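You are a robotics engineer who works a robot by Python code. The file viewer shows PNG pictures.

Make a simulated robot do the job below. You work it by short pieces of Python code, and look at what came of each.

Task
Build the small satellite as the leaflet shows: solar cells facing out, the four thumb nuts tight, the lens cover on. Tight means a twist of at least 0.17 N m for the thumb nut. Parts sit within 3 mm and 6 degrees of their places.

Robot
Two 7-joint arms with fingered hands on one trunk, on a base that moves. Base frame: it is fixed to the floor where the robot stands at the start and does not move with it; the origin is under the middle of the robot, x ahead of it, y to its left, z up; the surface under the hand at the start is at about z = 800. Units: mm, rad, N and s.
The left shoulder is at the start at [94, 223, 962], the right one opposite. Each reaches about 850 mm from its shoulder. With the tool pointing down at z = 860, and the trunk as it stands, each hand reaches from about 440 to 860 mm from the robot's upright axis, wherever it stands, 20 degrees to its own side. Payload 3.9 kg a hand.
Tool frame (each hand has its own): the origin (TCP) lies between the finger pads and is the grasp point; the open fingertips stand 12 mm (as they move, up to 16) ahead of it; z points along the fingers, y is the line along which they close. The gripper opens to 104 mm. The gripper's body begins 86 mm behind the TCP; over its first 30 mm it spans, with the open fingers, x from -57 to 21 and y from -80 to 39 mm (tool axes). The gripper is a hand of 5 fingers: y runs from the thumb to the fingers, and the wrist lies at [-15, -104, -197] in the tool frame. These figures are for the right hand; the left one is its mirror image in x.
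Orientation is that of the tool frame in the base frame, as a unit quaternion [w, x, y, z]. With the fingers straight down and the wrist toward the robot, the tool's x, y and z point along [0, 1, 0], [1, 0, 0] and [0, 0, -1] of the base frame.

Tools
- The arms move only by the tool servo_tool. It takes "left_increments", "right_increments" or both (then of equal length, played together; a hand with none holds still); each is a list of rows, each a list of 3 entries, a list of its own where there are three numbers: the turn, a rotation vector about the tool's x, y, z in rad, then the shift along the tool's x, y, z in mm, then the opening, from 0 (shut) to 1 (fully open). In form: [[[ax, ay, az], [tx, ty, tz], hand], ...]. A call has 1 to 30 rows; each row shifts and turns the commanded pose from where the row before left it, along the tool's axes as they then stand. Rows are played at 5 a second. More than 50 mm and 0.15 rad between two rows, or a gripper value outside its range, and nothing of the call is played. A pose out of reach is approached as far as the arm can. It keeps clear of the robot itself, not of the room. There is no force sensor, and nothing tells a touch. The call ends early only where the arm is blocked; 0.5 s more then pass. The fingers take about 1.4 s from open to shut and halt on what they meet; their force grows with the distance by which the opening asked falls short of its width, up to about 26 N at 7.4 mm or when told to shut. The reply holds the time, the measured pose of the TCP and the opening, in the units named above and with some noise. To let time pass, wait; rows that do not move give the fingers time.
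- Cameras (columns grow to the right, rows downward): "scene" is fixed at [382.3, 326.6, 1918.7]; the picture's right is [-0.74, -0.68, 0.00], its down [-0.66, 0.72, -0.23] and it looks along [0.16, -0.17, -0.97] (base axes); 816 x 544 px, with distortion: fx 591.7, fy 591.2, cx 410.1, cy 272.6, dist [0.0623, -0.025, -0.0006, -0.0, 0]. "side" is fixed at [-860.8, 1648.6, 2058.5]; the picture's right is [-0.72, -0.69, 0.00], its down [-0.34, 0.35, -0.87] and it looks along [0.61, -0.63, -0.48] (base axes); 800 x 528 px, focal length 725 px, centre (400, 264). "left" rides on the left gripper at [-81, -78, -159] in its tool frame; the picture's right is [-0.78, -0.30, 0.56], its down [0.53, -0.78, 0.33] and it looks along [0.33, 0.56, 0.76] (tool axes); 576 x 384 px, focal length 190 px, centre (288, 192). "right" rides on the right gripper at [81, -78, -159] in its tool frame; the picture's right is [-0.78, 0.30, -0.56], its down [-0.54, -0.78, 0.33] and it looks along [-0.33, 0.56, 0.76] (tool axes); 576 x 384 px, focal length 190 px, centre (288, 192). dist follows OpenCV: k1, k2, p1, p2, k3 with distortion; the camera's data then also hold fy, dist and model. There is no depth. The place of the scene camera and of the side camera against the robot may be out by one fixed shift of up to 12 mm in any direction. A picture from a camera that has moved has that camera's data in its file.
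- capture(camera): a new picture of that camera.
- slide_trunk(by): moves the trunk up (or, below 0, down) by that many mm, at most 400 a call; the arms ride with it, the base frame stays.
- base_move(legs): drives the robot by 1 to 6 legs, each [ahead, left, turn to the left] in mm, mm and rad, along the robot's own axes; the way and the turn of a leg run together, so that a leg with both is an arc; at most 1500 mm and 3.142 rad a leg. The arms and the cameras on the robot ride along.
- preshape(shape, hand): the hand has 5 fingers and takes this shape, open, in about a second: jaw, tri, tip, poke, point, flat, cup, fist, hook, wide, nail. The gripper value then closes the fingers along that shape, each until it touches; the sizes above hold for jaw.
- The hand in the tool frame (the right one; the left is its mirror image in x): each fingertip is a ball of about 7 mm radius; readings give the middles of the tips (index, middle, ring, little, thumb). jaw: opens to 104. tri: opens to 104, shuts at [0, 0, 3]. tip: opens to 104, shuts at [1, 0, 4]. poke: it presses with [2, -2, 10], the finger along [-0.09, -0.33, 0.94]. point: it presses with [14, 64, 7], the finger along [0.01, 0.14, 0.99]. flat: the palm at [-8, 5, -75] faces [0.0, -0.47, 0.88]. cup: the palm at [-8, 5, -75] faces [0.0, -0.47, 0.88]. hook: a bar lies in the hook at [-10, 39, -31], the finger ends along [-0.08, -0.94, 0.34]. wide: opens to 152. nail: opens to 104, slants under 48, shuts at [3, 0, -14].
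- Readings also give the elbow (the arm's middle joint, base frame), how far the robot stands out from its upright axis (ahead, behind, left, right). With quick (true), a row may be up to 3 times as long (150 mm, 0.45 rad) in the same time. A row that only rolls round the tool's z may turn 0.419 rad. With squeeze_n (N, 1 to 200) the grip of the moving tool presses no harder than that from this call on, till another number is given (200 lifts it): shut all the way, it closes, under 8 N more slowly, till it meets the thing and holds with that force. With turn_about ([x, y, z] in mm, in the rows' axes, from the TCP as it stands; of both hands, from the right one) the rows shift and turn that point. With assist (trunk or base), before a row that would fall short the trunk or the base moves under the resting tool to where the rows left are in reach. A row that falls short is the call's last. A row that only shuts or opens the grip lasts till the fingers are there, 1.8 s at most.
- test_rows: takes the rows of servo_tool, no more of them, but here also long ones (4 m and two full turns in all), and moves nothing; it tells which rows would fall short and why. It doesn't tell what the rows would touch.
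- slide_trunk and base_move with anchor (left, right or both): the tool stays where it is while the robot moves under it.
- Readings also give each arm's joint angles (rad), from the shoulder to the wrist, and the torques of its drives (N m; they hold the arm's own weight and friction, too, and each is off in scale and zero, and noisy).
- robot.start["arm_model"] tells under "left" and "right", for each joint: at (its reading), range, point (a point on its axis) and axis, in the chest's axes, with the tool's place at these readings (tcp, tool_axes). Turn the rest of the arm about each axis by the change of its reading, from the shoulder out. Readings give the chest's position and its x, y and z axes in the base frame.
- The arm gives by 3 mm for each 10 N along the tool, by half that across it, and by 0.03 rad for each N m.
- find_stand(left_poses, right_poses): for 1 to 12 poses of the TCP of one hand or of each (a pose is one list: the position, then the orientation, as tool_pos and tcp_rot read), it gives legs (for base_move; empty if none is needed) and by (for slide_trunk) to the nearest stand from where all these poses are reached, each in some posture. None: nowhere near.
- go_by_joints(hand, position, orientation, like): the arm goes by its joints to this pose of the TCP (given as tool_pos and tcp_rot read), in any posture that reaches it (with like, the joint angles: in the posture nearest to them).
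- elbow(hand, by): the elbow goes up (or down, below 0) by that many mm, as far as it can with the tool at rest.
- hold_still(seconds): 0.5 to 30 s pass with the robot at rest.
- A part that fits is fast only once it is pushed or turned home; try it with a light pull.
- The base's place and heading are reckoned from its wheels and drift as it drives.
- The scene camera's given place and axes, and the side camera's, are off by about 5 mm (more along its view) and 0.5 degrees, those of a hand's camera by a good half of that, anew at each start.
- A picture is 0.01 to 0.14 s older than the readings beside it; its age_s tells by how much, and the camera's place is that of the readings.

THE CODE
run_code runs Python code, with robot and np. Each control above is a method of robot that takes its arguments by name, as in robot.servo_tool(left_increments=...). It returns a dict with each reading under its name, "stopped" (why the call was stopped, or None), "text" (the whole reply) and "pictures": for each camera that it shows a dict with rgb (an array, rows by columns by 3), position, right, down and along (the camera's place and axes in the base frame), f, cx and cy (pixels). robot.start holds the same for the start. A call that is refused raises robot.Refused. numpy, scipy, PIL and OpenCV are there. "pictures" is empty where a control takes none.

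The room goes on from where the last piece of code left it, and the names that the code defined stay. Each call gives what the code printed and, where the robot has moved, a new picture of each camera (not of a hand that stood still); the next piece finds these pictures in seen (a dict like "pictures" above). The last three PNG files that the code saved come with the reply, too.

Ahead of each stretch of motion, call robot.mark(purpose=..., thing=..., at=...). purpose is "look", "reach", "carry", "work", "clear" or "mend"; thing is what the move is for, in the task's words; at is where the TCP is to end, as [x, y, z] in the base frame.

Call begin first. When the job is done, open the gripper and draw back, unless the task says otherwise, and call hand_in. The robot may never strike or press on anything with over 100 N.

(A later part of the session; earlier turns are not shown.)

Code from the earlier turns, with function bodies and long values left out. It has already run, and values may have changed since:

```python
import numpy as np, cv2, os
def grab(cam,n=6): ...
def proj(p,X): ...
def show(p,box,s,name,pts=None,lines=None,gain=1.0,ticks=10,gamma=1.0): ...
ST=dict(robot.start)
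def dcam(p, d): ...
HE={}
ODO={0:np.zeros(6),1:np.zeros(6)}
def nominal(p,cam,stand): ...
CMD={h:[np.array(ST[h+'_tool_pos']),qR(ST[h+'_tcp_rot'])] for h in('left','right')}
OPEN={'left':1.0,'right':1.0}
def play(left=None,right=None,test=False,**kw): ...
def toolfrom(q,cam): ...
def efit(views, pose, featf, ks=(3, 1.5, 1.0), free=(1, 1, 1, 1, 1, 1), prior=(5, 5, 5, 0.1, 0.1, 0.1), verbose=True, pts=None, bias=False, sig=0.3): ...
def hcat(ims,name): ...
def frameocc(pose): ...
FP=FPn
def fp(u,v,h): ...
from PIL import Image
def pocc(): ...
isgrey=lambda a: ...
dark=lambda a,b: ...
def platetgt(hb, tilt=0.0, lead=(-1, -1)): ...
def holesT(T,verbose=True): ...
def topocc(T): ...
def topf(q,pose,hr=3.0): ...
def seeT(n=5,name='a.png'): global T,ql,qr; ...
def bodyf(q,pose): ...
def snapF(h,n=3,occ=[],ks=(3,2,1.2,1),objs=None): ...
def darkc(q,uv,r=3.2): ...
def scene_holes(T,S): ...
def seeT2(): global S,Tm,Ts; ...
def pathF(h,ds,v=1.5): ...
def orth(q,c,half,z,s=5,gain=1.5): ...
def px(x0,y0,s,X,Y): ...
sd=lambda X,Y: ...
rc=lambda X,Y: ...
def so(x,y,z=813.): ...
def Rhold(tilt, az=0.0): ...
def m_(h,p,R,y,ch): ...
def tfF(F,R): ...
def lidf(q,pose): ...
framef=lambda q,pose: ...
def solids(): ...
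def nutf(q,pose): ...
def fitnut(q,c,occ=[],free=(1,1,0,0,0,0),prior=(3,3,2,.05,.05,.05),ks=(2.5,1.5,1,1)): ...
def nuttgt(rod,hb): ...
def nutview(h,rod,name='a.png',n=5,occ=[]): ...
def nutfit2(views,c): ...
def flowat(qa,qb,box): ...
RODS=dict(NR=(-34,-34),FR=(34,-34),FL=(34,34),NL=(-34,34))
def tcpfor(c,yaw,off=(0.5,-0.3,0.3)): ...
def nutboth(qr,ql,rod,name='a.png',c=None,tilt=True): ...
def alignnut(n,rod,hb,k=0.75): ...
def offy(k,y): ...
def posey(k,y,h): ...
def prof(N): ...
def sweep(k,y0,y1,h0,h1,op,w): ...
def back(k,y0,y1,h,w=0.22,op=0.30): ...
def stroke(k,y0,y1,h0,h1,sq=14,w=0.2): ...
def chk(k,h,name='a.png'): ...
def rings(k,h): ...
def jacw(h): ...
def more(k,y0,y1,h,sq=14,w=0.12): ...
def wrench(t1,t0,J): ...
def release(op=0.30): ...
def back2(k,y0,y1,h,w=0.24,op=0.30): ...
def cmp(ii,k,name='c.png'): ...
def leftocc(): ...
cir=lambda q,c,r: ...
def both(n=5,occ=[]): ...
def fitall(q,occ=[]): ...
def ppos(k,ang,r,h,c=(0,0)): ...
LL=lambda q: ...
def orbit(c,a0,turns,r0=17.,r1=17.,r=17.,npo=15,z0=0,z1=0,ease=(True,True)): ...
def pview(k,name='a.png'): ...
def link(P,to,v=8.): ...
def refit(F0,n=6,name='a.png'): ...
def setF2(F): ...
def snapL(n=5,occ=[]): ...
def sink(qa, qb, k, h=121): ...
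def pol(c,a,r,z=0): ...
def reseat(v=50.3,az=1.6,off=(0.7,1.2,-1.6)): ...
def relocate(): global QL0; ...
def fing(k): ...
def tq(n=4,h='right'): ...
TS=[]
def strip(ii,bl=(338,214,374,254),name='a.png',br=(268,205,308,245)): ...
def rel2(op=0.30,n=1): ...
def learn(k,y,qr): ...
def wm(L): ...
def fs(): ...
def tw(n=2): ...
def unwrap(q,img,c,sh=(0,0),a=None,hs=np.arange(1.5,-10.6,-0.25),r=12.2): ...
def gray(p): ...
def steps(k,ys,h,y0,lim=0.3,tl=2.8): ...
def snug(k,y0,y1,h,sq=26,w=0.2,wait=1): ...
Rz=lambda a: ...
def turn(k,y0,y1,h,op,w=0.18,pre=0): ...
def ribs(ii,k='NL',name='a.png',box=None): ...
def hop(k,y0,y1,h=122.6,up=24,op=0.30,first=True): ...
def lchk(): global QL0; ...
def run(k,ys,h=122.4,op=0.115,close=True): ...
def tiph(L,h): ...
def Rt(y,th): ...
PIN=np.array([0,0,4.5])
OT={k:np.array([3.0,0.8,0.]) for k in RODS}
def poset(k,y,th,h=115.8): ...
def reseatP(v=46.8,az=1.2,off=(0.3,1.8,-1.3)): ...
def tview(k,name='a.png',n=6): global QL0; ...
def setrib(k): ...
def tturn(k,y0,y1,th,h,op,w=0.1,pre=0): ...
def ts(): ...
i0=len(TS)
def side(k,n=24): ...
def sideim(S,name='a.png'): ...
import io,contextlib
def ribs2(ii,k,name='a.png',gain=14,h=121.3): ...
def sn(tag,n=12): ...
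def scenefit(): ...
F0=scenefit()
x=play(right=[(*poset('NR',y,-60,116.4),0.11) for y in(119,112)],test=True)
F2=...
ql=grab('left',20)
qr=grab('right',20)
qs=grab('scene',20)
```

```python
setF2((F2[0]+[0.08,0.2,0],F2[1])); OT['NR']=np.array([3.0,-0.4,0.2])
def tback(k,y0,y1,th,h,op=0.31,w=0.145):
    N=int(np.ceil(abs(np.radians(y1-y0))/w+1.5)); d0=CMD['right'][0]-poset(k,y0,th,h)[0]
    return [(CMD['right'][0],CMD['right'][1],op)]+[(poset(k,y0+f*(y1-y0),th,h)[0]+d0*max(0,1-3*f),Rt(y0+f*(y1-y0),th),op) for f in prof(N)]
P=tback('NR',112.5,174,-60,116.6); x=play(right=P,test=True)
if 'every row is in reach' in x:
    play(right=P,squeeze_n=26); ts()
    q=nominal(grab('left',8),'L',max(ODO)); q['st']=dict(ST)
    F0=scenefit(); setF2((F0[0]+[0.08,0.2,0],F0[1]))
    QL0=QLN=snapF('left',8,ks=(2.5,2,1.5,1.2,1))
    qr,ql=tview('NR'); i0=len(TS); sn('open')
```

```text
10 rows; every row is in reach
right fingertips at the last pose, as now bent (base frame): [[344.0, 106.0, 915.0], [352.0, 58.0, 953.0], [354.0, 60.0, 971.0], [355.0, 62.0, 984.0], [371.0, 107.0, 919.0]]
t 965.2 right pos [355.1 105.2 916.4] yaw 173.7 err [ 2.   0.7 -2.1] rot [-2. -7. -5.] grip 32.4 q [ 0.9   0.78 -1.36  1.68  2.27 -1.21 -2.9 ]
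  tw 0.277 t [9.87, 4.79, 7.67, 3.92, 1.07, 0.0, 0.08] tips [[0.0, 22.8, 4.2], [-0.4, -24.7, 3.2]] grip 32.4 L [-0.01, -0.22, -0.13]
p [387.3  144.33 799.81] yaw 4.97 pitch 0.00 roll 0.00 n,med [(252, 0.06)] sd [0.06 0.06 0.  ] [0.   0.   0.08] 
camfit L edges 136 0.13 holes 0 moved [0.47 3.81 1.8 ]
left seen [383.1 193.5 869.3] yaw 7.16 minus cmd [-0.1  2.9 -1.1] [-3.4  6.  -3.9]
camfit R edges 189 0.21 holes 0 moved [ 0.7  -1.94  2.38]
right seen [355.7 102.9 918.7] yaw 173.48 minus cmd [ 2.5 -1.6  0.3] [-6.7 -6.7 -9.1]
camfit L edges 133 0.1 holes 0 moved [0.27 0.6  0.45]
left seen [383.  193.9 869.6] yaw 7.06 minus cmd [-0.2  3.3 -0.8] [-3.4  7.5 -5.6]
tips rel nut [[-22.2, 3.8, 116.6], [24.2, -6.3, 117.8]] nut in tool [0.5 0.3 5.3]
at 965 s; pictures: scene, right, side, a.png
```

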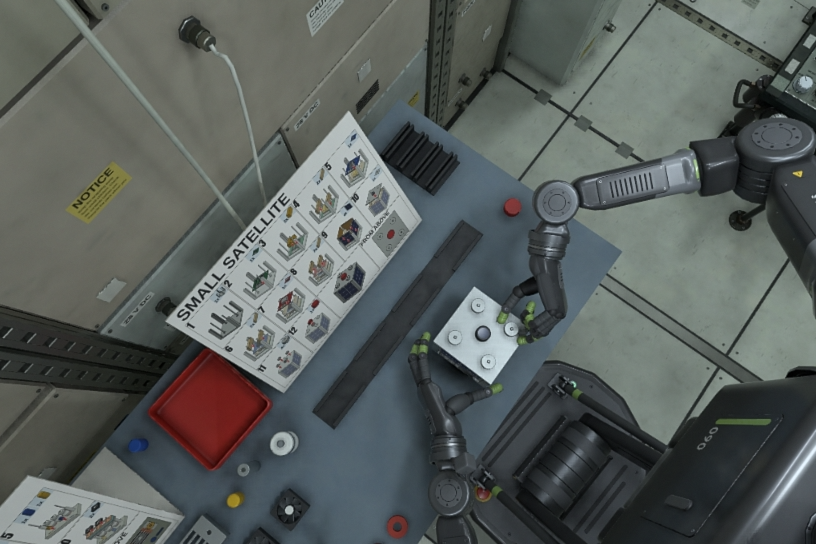

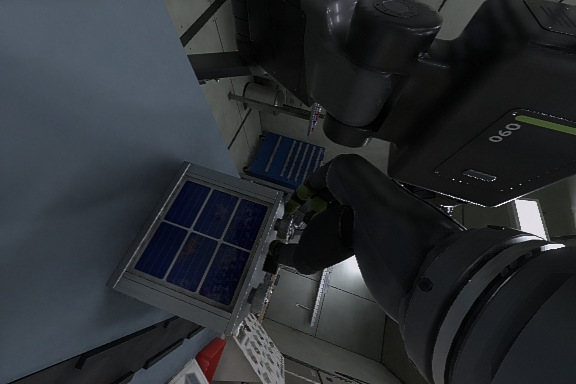

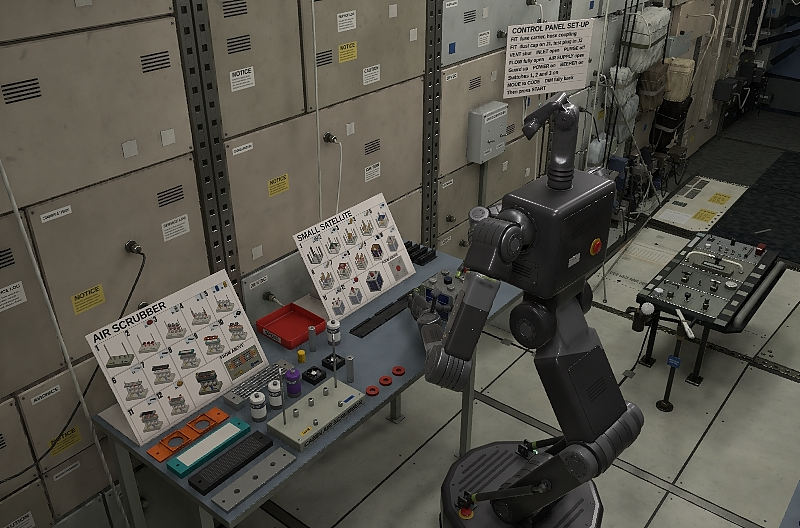

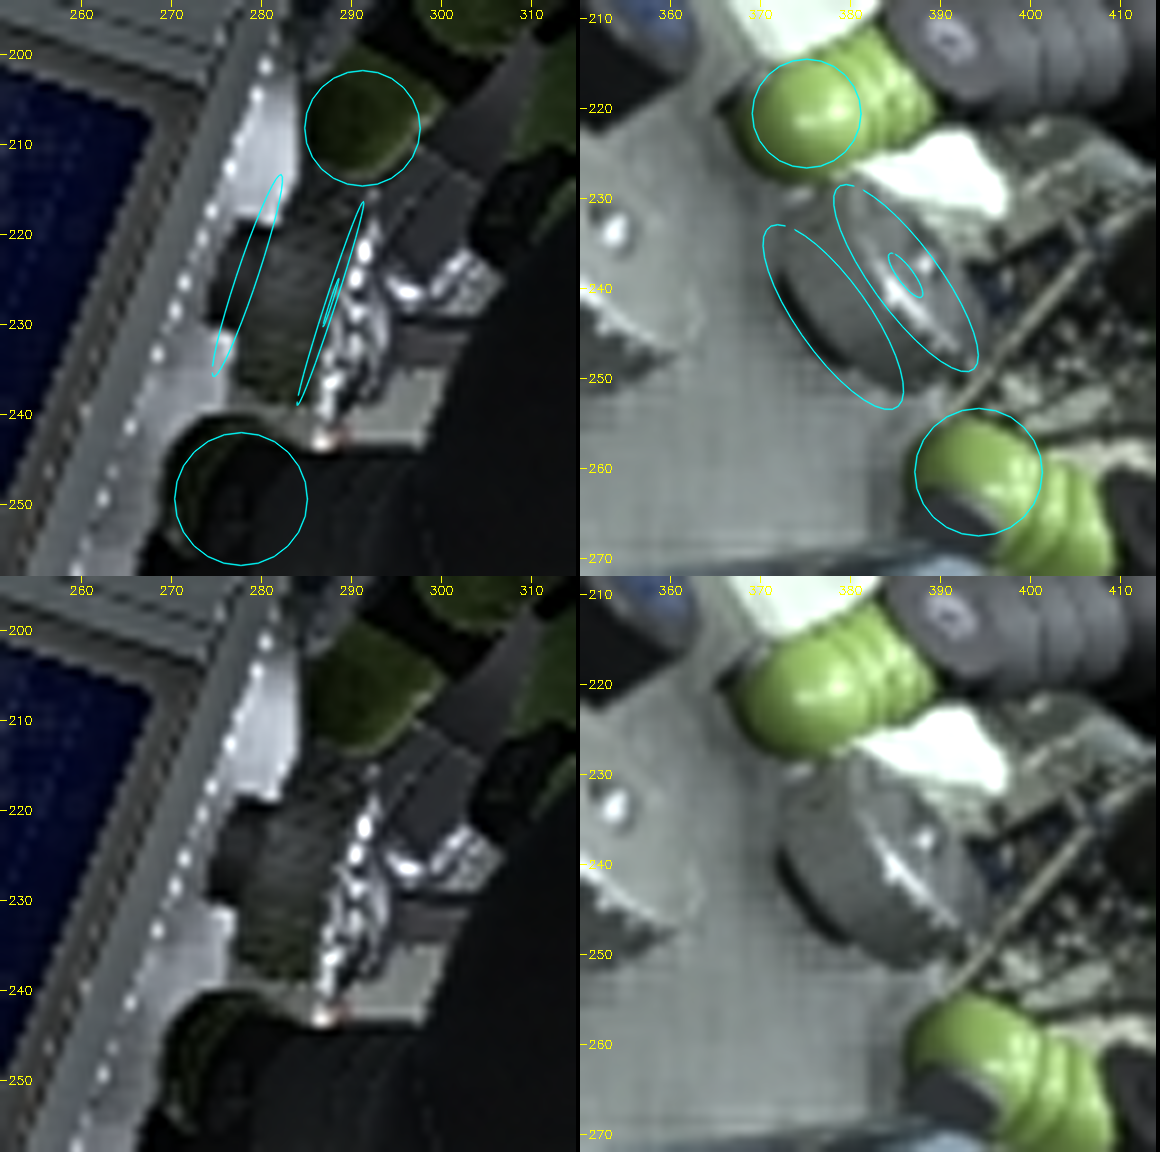

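```python
OT['NR']=np.array([3.0,-1.0,0.3])
p,R=poset('NR',174,-60,116.6)
play(right=[(p,R,0.31),(p,R,0.11),(p,R,0.11),(p,R,0.11)],squeeze_n=26); ts(); sn(174)
def byaw():
    with contextlib.redirect_stdout(io.StringIO()): F=scenefit()
    a=np.degrees(np.arctan2(F[1][1,0],F[1][0,0])); print('   body',F[0][:2].round(1),'%.2f'%a); return F,a
F,a0=byaw()
for y0,y1 in((174,165),(165,156),(156,147),(147,138)):
    tturn('NR',y0,y1,-60,116.6,0.11,w=0.08); F,a=byaw()
    if a<a0-3: break
ribs2(range(i0,len(TS)),'NR',h=121.6); strip(range(i0+1,len(TS)),bl=(368,218,404,258),br=(266,205,306,245),name='b.png')
```

```text
t 967.1 right pos [356.9 105.4 918.6] yaw 173.6 err [3.9 0.6 0.2] rot [ 1. -6. -7.] grip 16.1 q [ 0.9   0.78 -1.36  1.68  2.27 -1.2  -2.9 ]
  tw -0.043 t [8.69, 4.38, 4.17, 3.33, -0.68, -0.48, 0.13] tips [[4.3, 15.1, 3.8], [0.7, -17.6, 3.5]] grip 16.1 L [-0.02, -0.2, -0.14]
   body [387.3 144.3] 4.98
t 968.1 right pos [352.5 103.1 918.4] yaw 164.8 err [ 0.1 -1.8  0. ] rot [ 4.  0. -3.] grip 15.2 q [ 0.84  0.85 -1.34  1.78  2.26 -1.03 -2.83]
  tw 0.104 t [7.83, 3.85, 6.51, 2.72, 0.36, 0.29, 0.0] tips [[3.3, 14.6, 3.4], [-0.9, -20.5, 4.3]] grip 15.2 L [-0.02, -0.09, -0.11]
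   body [387.1 145.6] 4.92
t 969.1 right pos [352.3 105.1 917.3] yaw 156.1 err [ 0.4 -0.1 -1.1] rot [2. 2. 2.] grip 14.5 q [ 0.78  0.91 -1.33  1.88  2.22 -0.86 -2.75]
  tw 0.197 t [8.86, 4.75, 9.04, 4.06, 0.99, 0.43, -0.06] tips [[1.1, 12.6, 4.4], [-2.0, -18.3, 4.4]] grip 14.5 L [-0.02, -0.15, -0.13]
   body [387.  145.7] 4.72
t 970.0 right pos [350.9 103.2 918.4] yaw 147.2 err [-0.4 -2.2  0. ] rot [0. 3. 3.] grip 14.6 q [ 0.74  0.96 -1.34  1.98  2.15 -0.66 -2.66]
  tw 0.223 t [8.33, 5.59, 9.24, 4.43, 0.78, 0.88, -0.09] tips [[1.1, 12.6, 4.4], [-2.0, -18.3, 4.4]] grip 14.6 L [-0.02, -0.16, -0.13]
   body [387.  145.7] 4.71
t 971.0 right pos [350.7 103.4 918. ] yaw 137.7 err [-0.1 -2.4 -0.4] rot [ 2. -4. -6.] grip 14.1 q [ 0.74  1.01 -1.41  2.08  2.05 -0.42 -2.52]
  tw 0.164 t [7.76, 5.33, 8.92, 4.54, 0.49, 0.82, -0.13] tips [[2.4, 11.4, 2.8], [-1.3, -13.4, 3.0]] grip 14.1 L [-0.01, -0.14, -0.11]
   body [388.2 147.2] 4.58
at 971 s; pictures: scene, right, side, a.png, b.png
```

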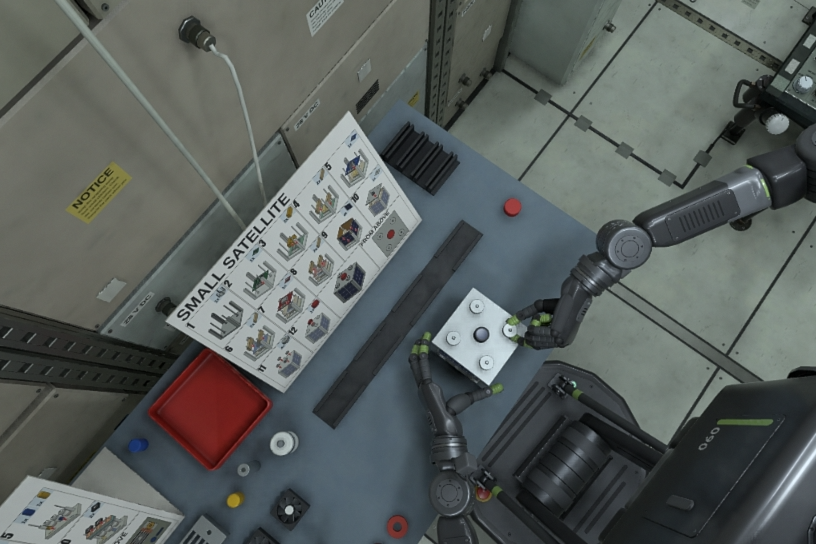

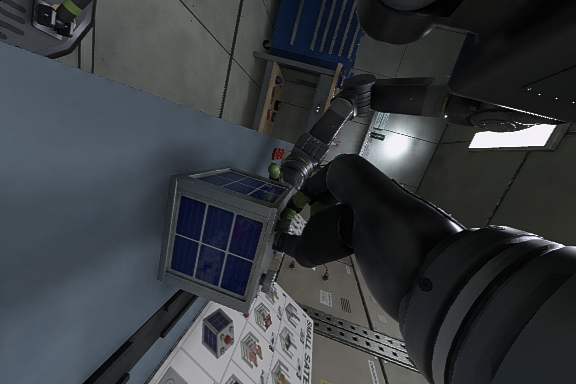

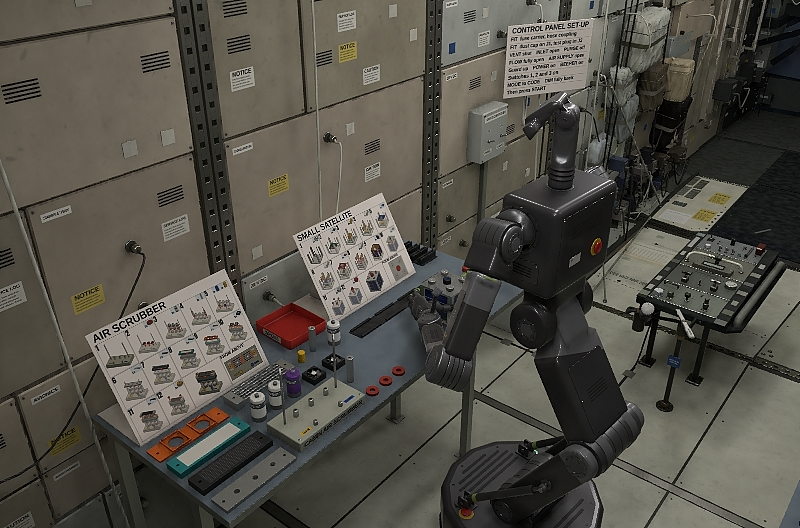

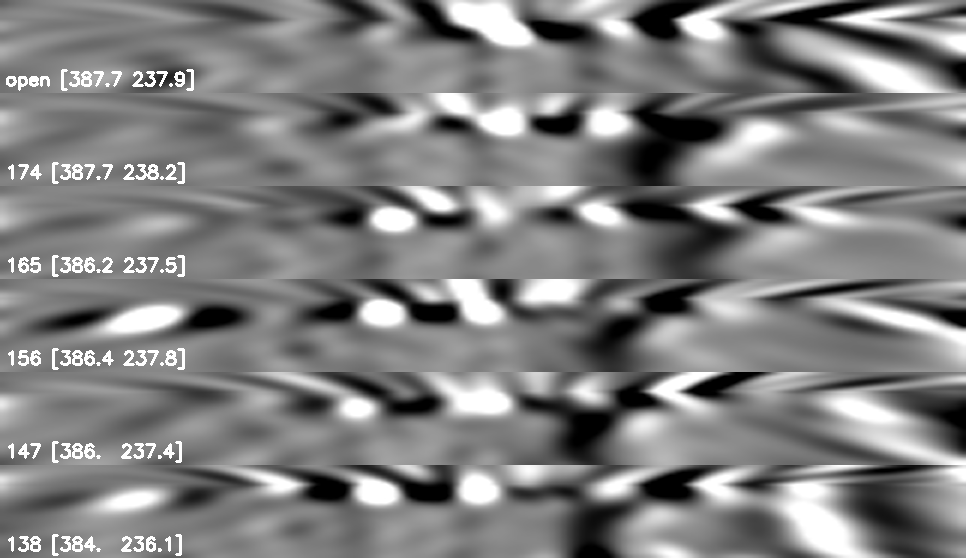

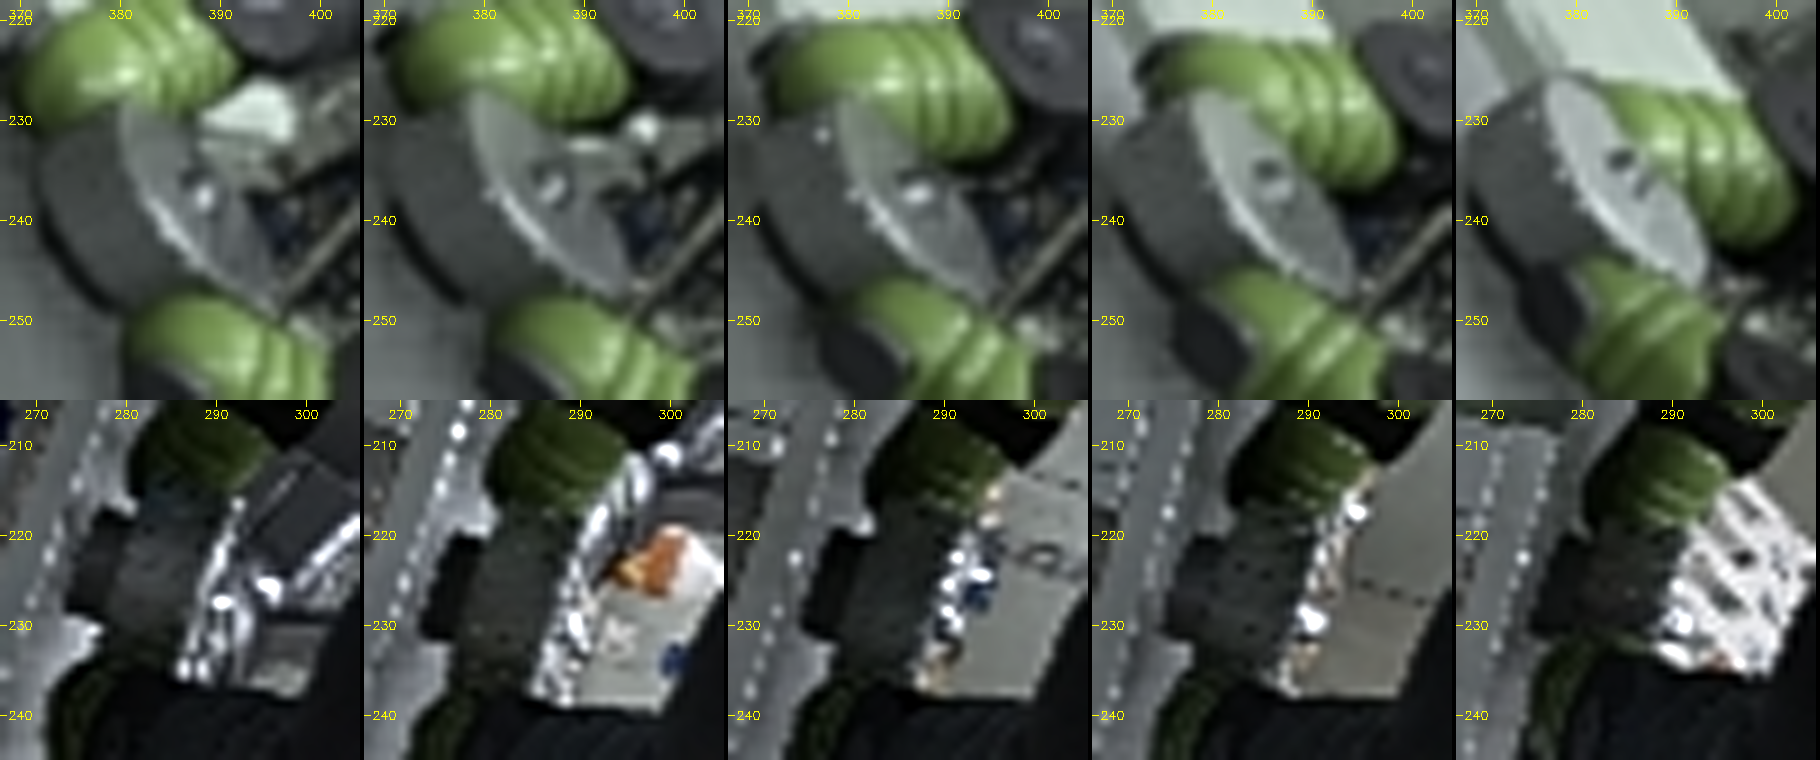

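```python
F,a=byaw(); setF2((F[0]+[0.08,0.2,0],F[1]))
qs=dcam(grab('scene',30),HE['S']); qr=snapF('right',10,leftocc(),ks=(3,2,1.2,1)); p,R=toolfrom(qr,'R'); T=np.array(ST['right_fingertips'])
c=fp(-34.6,-34.4,116); a_=np.linspace(0,6.3,40); ring_=c+[0,0,5]+12*np.c_[np.cos(a_),np.sin(a_),0*a_]
L=[cir(qs,p+R@T[i],7) for i in(0,4)]+[proj(qs,ring_)]; u=proj(qs,c[None])[0].astype(int)
hcat([show(qs,np.r_[u-22,u+26],16,None,gain=1.2,lines=l) for l in(L,None)],'a.png')
print([((p+R@T[i]-c)).round(1) for i in(0,4)],((c-p)@R).round(1))
```

```text
body [388.2 147.2] 4.58
camfit R edges 243 0.25 holes 0 moved [-0.68 -0.83  2.37]
right seen [351.8 103.2 918.2] yaw 137.24 minus cmd [ 1.  -2.6 -0.2] [ -4.   -1.3 -13.2]
[array([-12.2,   1.4,  -1.1]), array([  7.4, -13.9,   2. ])] [-2.2  1.5  8.5]
at 971 s; pictures: a.png
```

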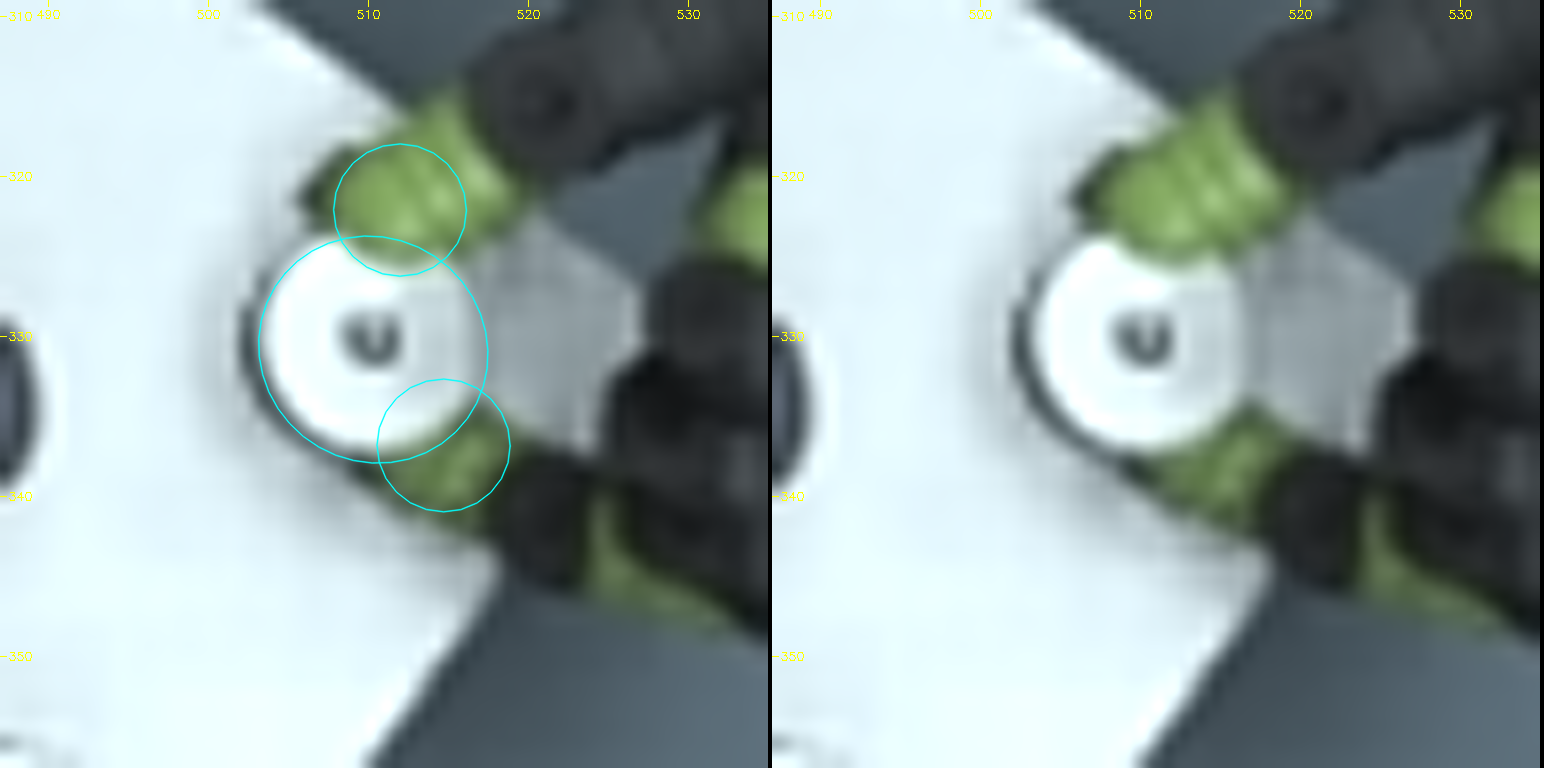

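```python
OT['NR']=np.array([2.6,-1.6,0.2]); PIN=np.array([0,0,3.8])
play(right=tback('NR',138,172,-60,116.9),squeeze_n=26); ts()
F,a0=byaw(); setF2((F[0]+[0.08,0.2,0],F[1])); QL0=QLN=snapF('left',8,ks=(2.5,2,1.5,1.2,1))
qr,ql=tview('NR'); i0=len(TS); sn('open')
def quick(k,y0,y1,th,h,op,n=2,wait=1):
    p,R=poset(k,y0,th,h)
    play(right=[(p,R,OPEN['right']),(p,R,op)]+[(p,R,op)]*wait,squeeze_n=26); ts(); sn('c%d'%y0,8)
    play(right=[(*poset(k,y0+(y1-y0)*(i+1)/n,th,h),op) for i in range(n)],squeeze_n=26,quick=True); ts(); sn(y1)
```

```text
t 973.9 right pos [356.7 108.8 916. ] yaw 171.6 err [ 2.7 -0.4 -2.4] rot [-1. -5. -7.] grip 32.2 q [ 0.87  0.78 -1.34  1.7   2.25 -1.17 -2.87]
  tw 0.244 t [9.93, 3.34, 7.63, 3.87, 1.0, 0.02, 0.06] tips [[-0.3, 22.7, 3.9], [-0.3, -23.8, 3.3]] grip 32.2 L [0.0, -0.24, -0.13]
   body [388.1 147.1] 4.53
camfit L edges 112 0.09 holes 0 moved [-1.37  2.62  0.88]
left seen [383.6 193.  868.8] yaw 7.42 minus cmd [ 0.3  2.4 -1.6] [0.3 1.5 0.6]
camfit R edges 204 0.23 holes 0 moved [ 0.7  -0.87  0.82]
right seen [356.6 108.1 918.2] yaw 171.36 minus cmd [ 2.6 -1.  -0.2] [-10.   -4.7 -11.3]
camfit L edges 118 0.09 holes 0 moved [0.78 1.48 0.84]
left seen [383.1 193.7 869.4] yaw 7.12 minus cmd [-0.1  3.1 -1. ] [-1.7  6.3 -4.6]
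tips rel nut [[-21.2, 6.4, 116.5], [23.9, -4.7, 117.1]] nut in tool [1.1 0.6 3.1]
at 974 s; pictures: scene, right, side, a.png
```

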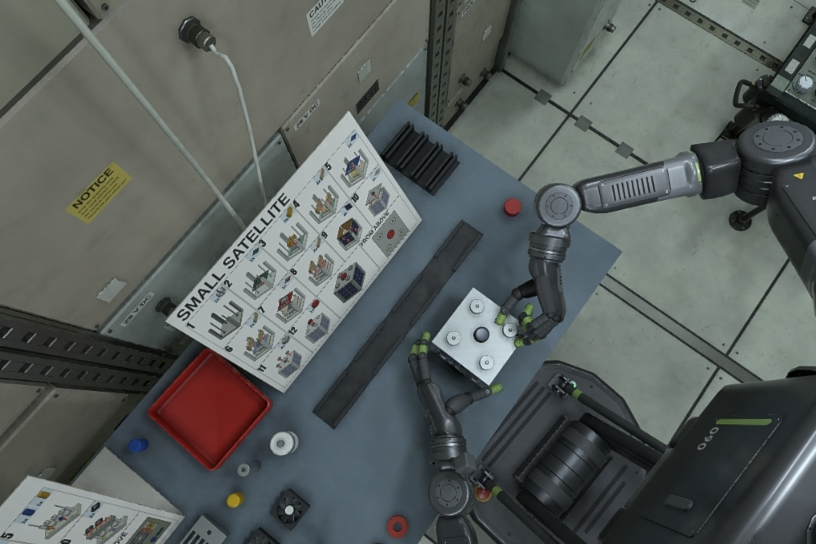

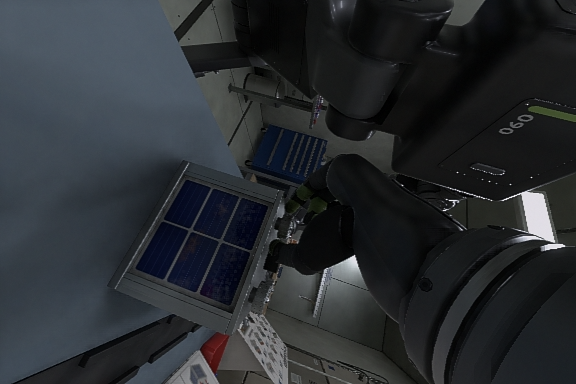

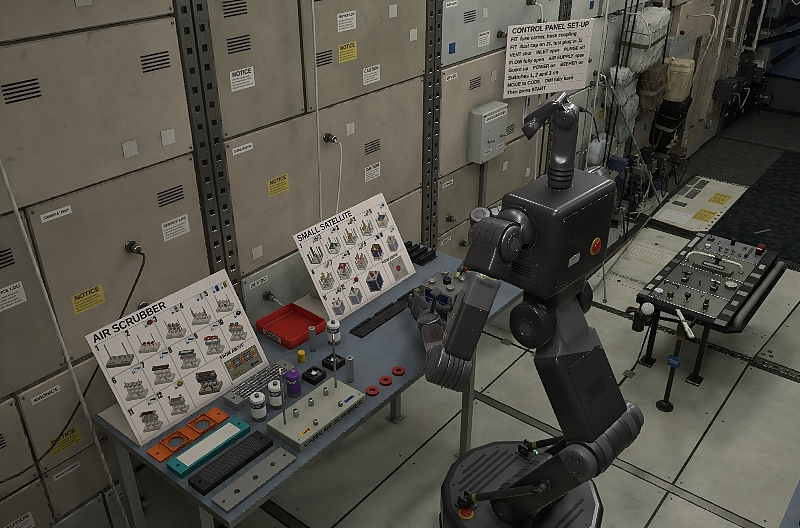

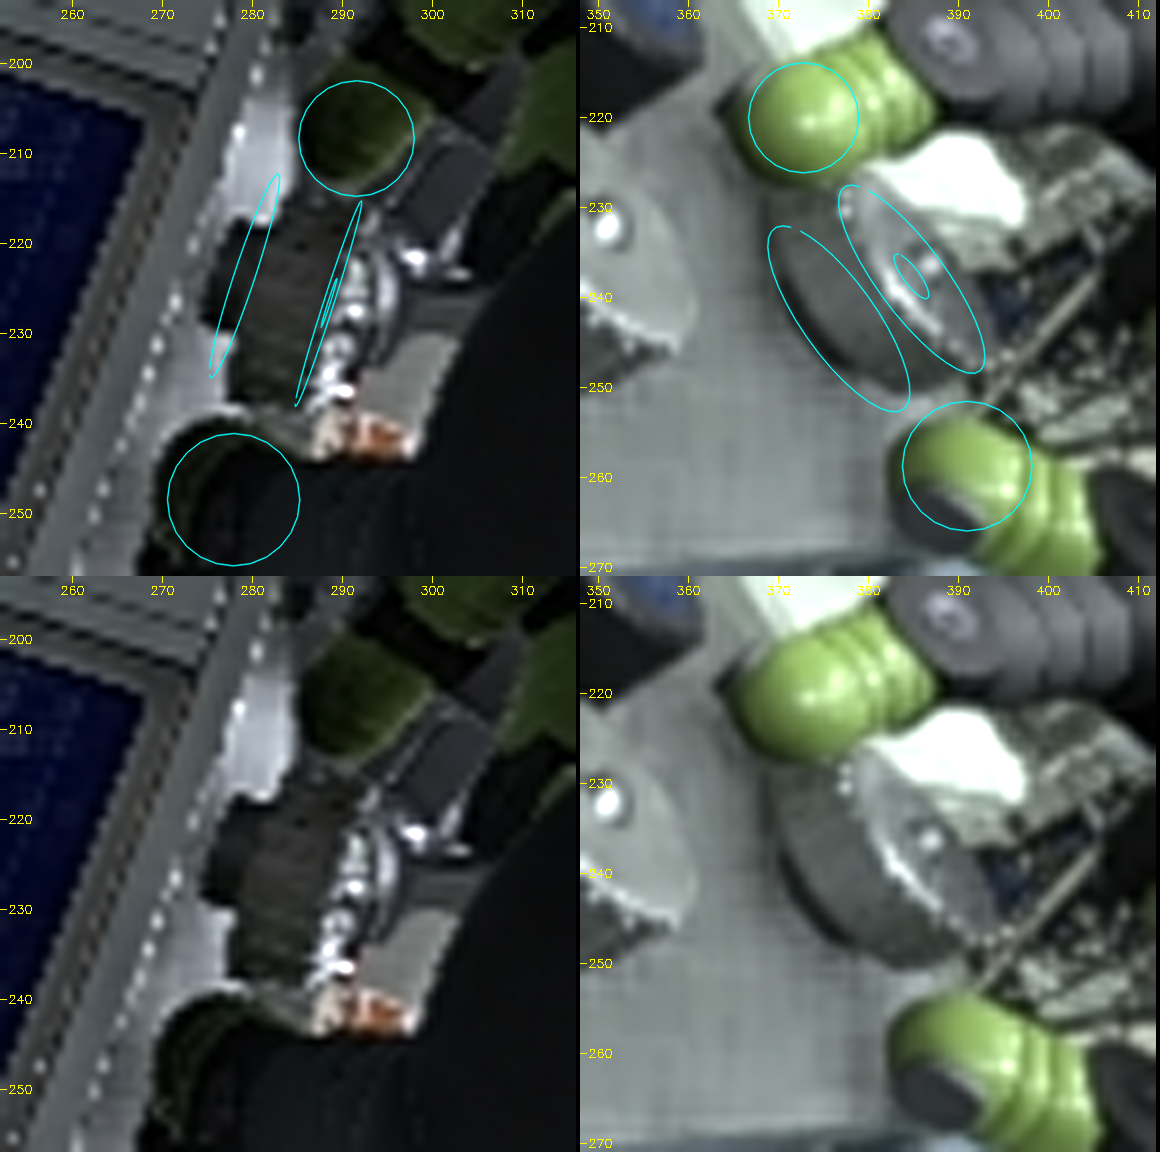

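```python
quick('NR',172,141,-60,116.9,0.12)
F,a=byaw()
ribs2(range(i0,len(TS)),'NR',h=121.6); strip(range(i0,len(TS)),bl=(366,218,402,258),br=(266,205,306,245),name='b.png')
```

```text
t 975.9 right pos [357.8 109.6 915.7] yaw 171.6 err [ 3.9  0.5 -2.7] rot [-1. -5. -7.] grip 17.9 q [ 0.87  0.78 -1.34  1.7   2.25 -1.17 -2.87]
  tw 0.239 t [9.43, 4.83, 6.87, 4.31, 0.87, -0.34, 0.12] tips [[1.5, 14.9, 3.4], [1.2, -16.6, 1.9]] grip 17.9 L [-0.02, -0.22, -0.13]
t 976.8 right pos [351.  106.6 917.1] yaw 140.4 err [-1.3 -3.2 -1.3] rot [  7.   2. -10.] grip 13.3 q [ 0.73  0.99 -1.39  2.05  2.09 -0.49 -2.57]
  tw 0.099 t [6.78, 5.16, 7.06, 2.08, 0.03, 0.87, -0.06] tips [[1.4, 12.1, 3.5], [-1.2, -18.1, 3.4]] grip 13.3 L [0.01, -0.15, -0.12]
   body [390.3 149.9] 3.05
at 977 s; pictures: scene, right, side, a.png, b.png
```

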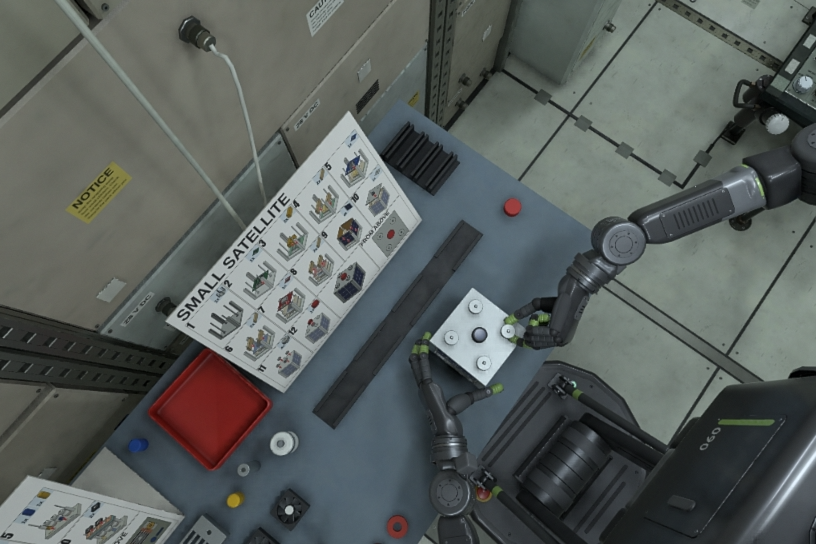

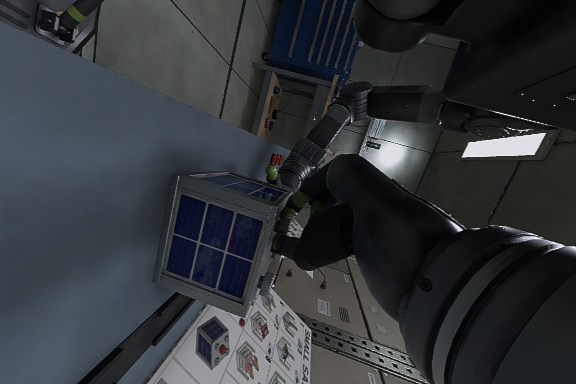

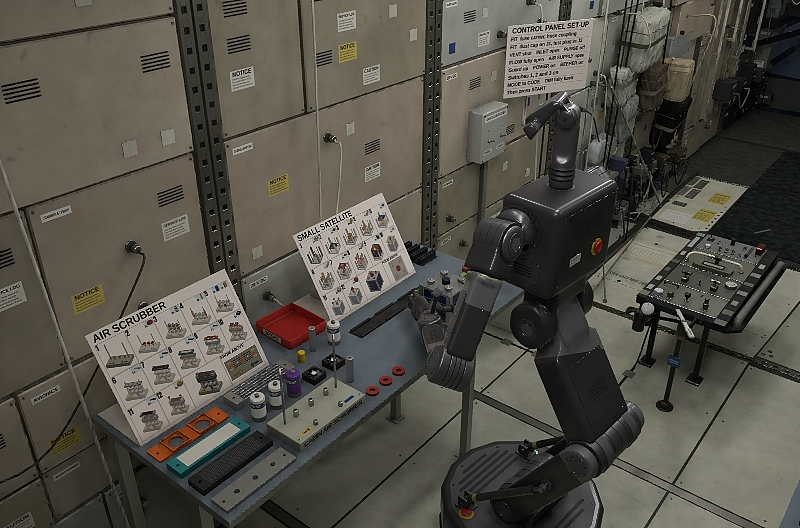

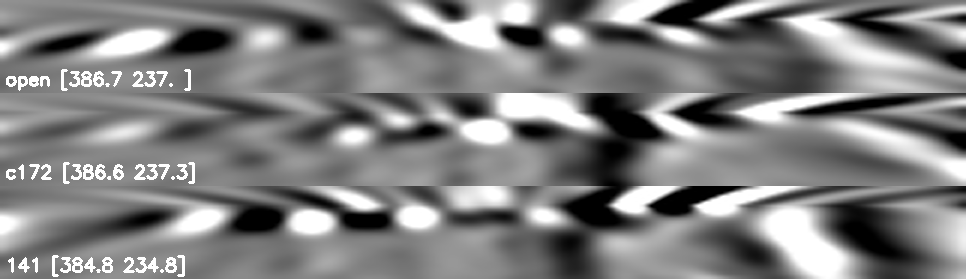

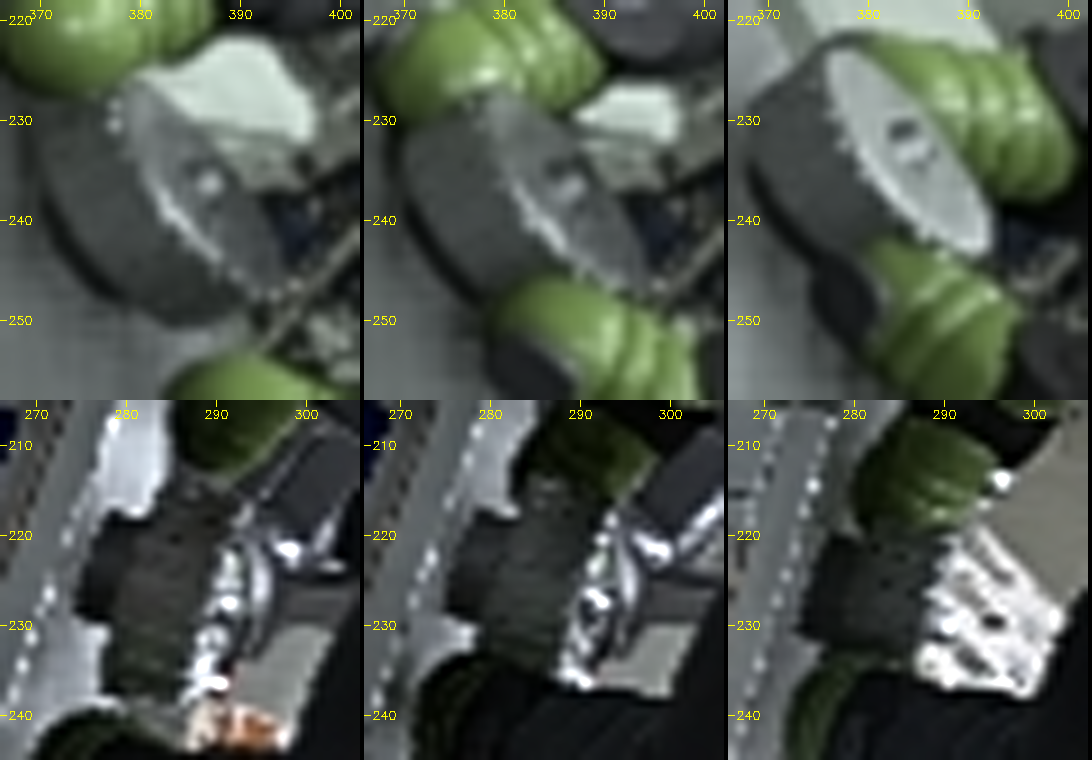

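```python
F,a=byaw(); setF2((F[0]+[0.08,0.2,0],F[1])); lchk(); ts()
qs=grab('scene',6); Image.fromarray(qs['rgb']).resize((1632,1088),Image.BICUBIC).save('s.png')
qr,ql=tview('NR')
Image.fromarray(np.hstack([qr['rgb'],ql['rgb']])).resize((1728,576),Image.BICUBIC).save('b.png')
print(RODS,CMD,OPEN)
```

```text
body [390.3 149.9] 3.05
camfit L edges 134 0.06 holes 0 moved [ 0.06  2.59 -0.14]
left seen [382.8 190.5 866.6] yaw 7.30 minus cmd [-0.5 -0.1 -3.8] [-5.2  2.2 -1.5]
left tips [[69.0, 53.0, 74.7], [69.6, 55.4, 58.2], [-81.2, 43.1, 69.8]] 137.1
  tw 0.099 t [6.78, 5.16, 7.06, 2.08, 0.03, 0.87, -0.06] tips [[1.4, 12.1, 3.5], [-1.2, -18.1, 3.4]] grip 13.3 L [0.01, -0.15, -0.12]
camfit R edges 240 0.2 holes 0 moved [ 0.56 -0.06  2.99]
right seen [352.9 105.8 918.9] yaw 139.82 minus cmd [ 0.7 -4.   0.4] [ -3.   -1.1 -20.6]
camfit L edges 134 0.08 holes 0 moved [0.34 0.6  0.5 ]
left seen [382.5 190.8 866.8] yaw 7.17 minus cmd [-0.7  0.2 -3.6] [-5.4  4.8 -3.8]
tips rel nut [[-12.3, 2.1, 116.0], [10.5, -17.7, 118.4]] nut in tool [-1.8  1.6  9.6]
{'NR': (-34, -34), 'FR': (34, -34), 'FL': (34, 34), 'NL': (-34, 34)} {'left': [array([383.21834188, 190.58878576, 870.41485592]), array([[-0.03326078,  0.99170824,  0.1241309 ],
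       [ 0.25667298,  0.12850977, -0.9579166 ],
       [-0.96592583,  0.        , -0.25881905]])], 'right': [array([352.25291789, 109.77023327, 918.41485592]), array([[-0.3146602 , -0.77714596,  0.54500745],
       [-0.38857298,  0.62932039,  0.67302815],
       [-0.8660254 ,  0.        , -0.5       ]])]} {'left': 0.9, 'right': 0.12}
at 977 s; pictures: s.png, a.png, b.png
```

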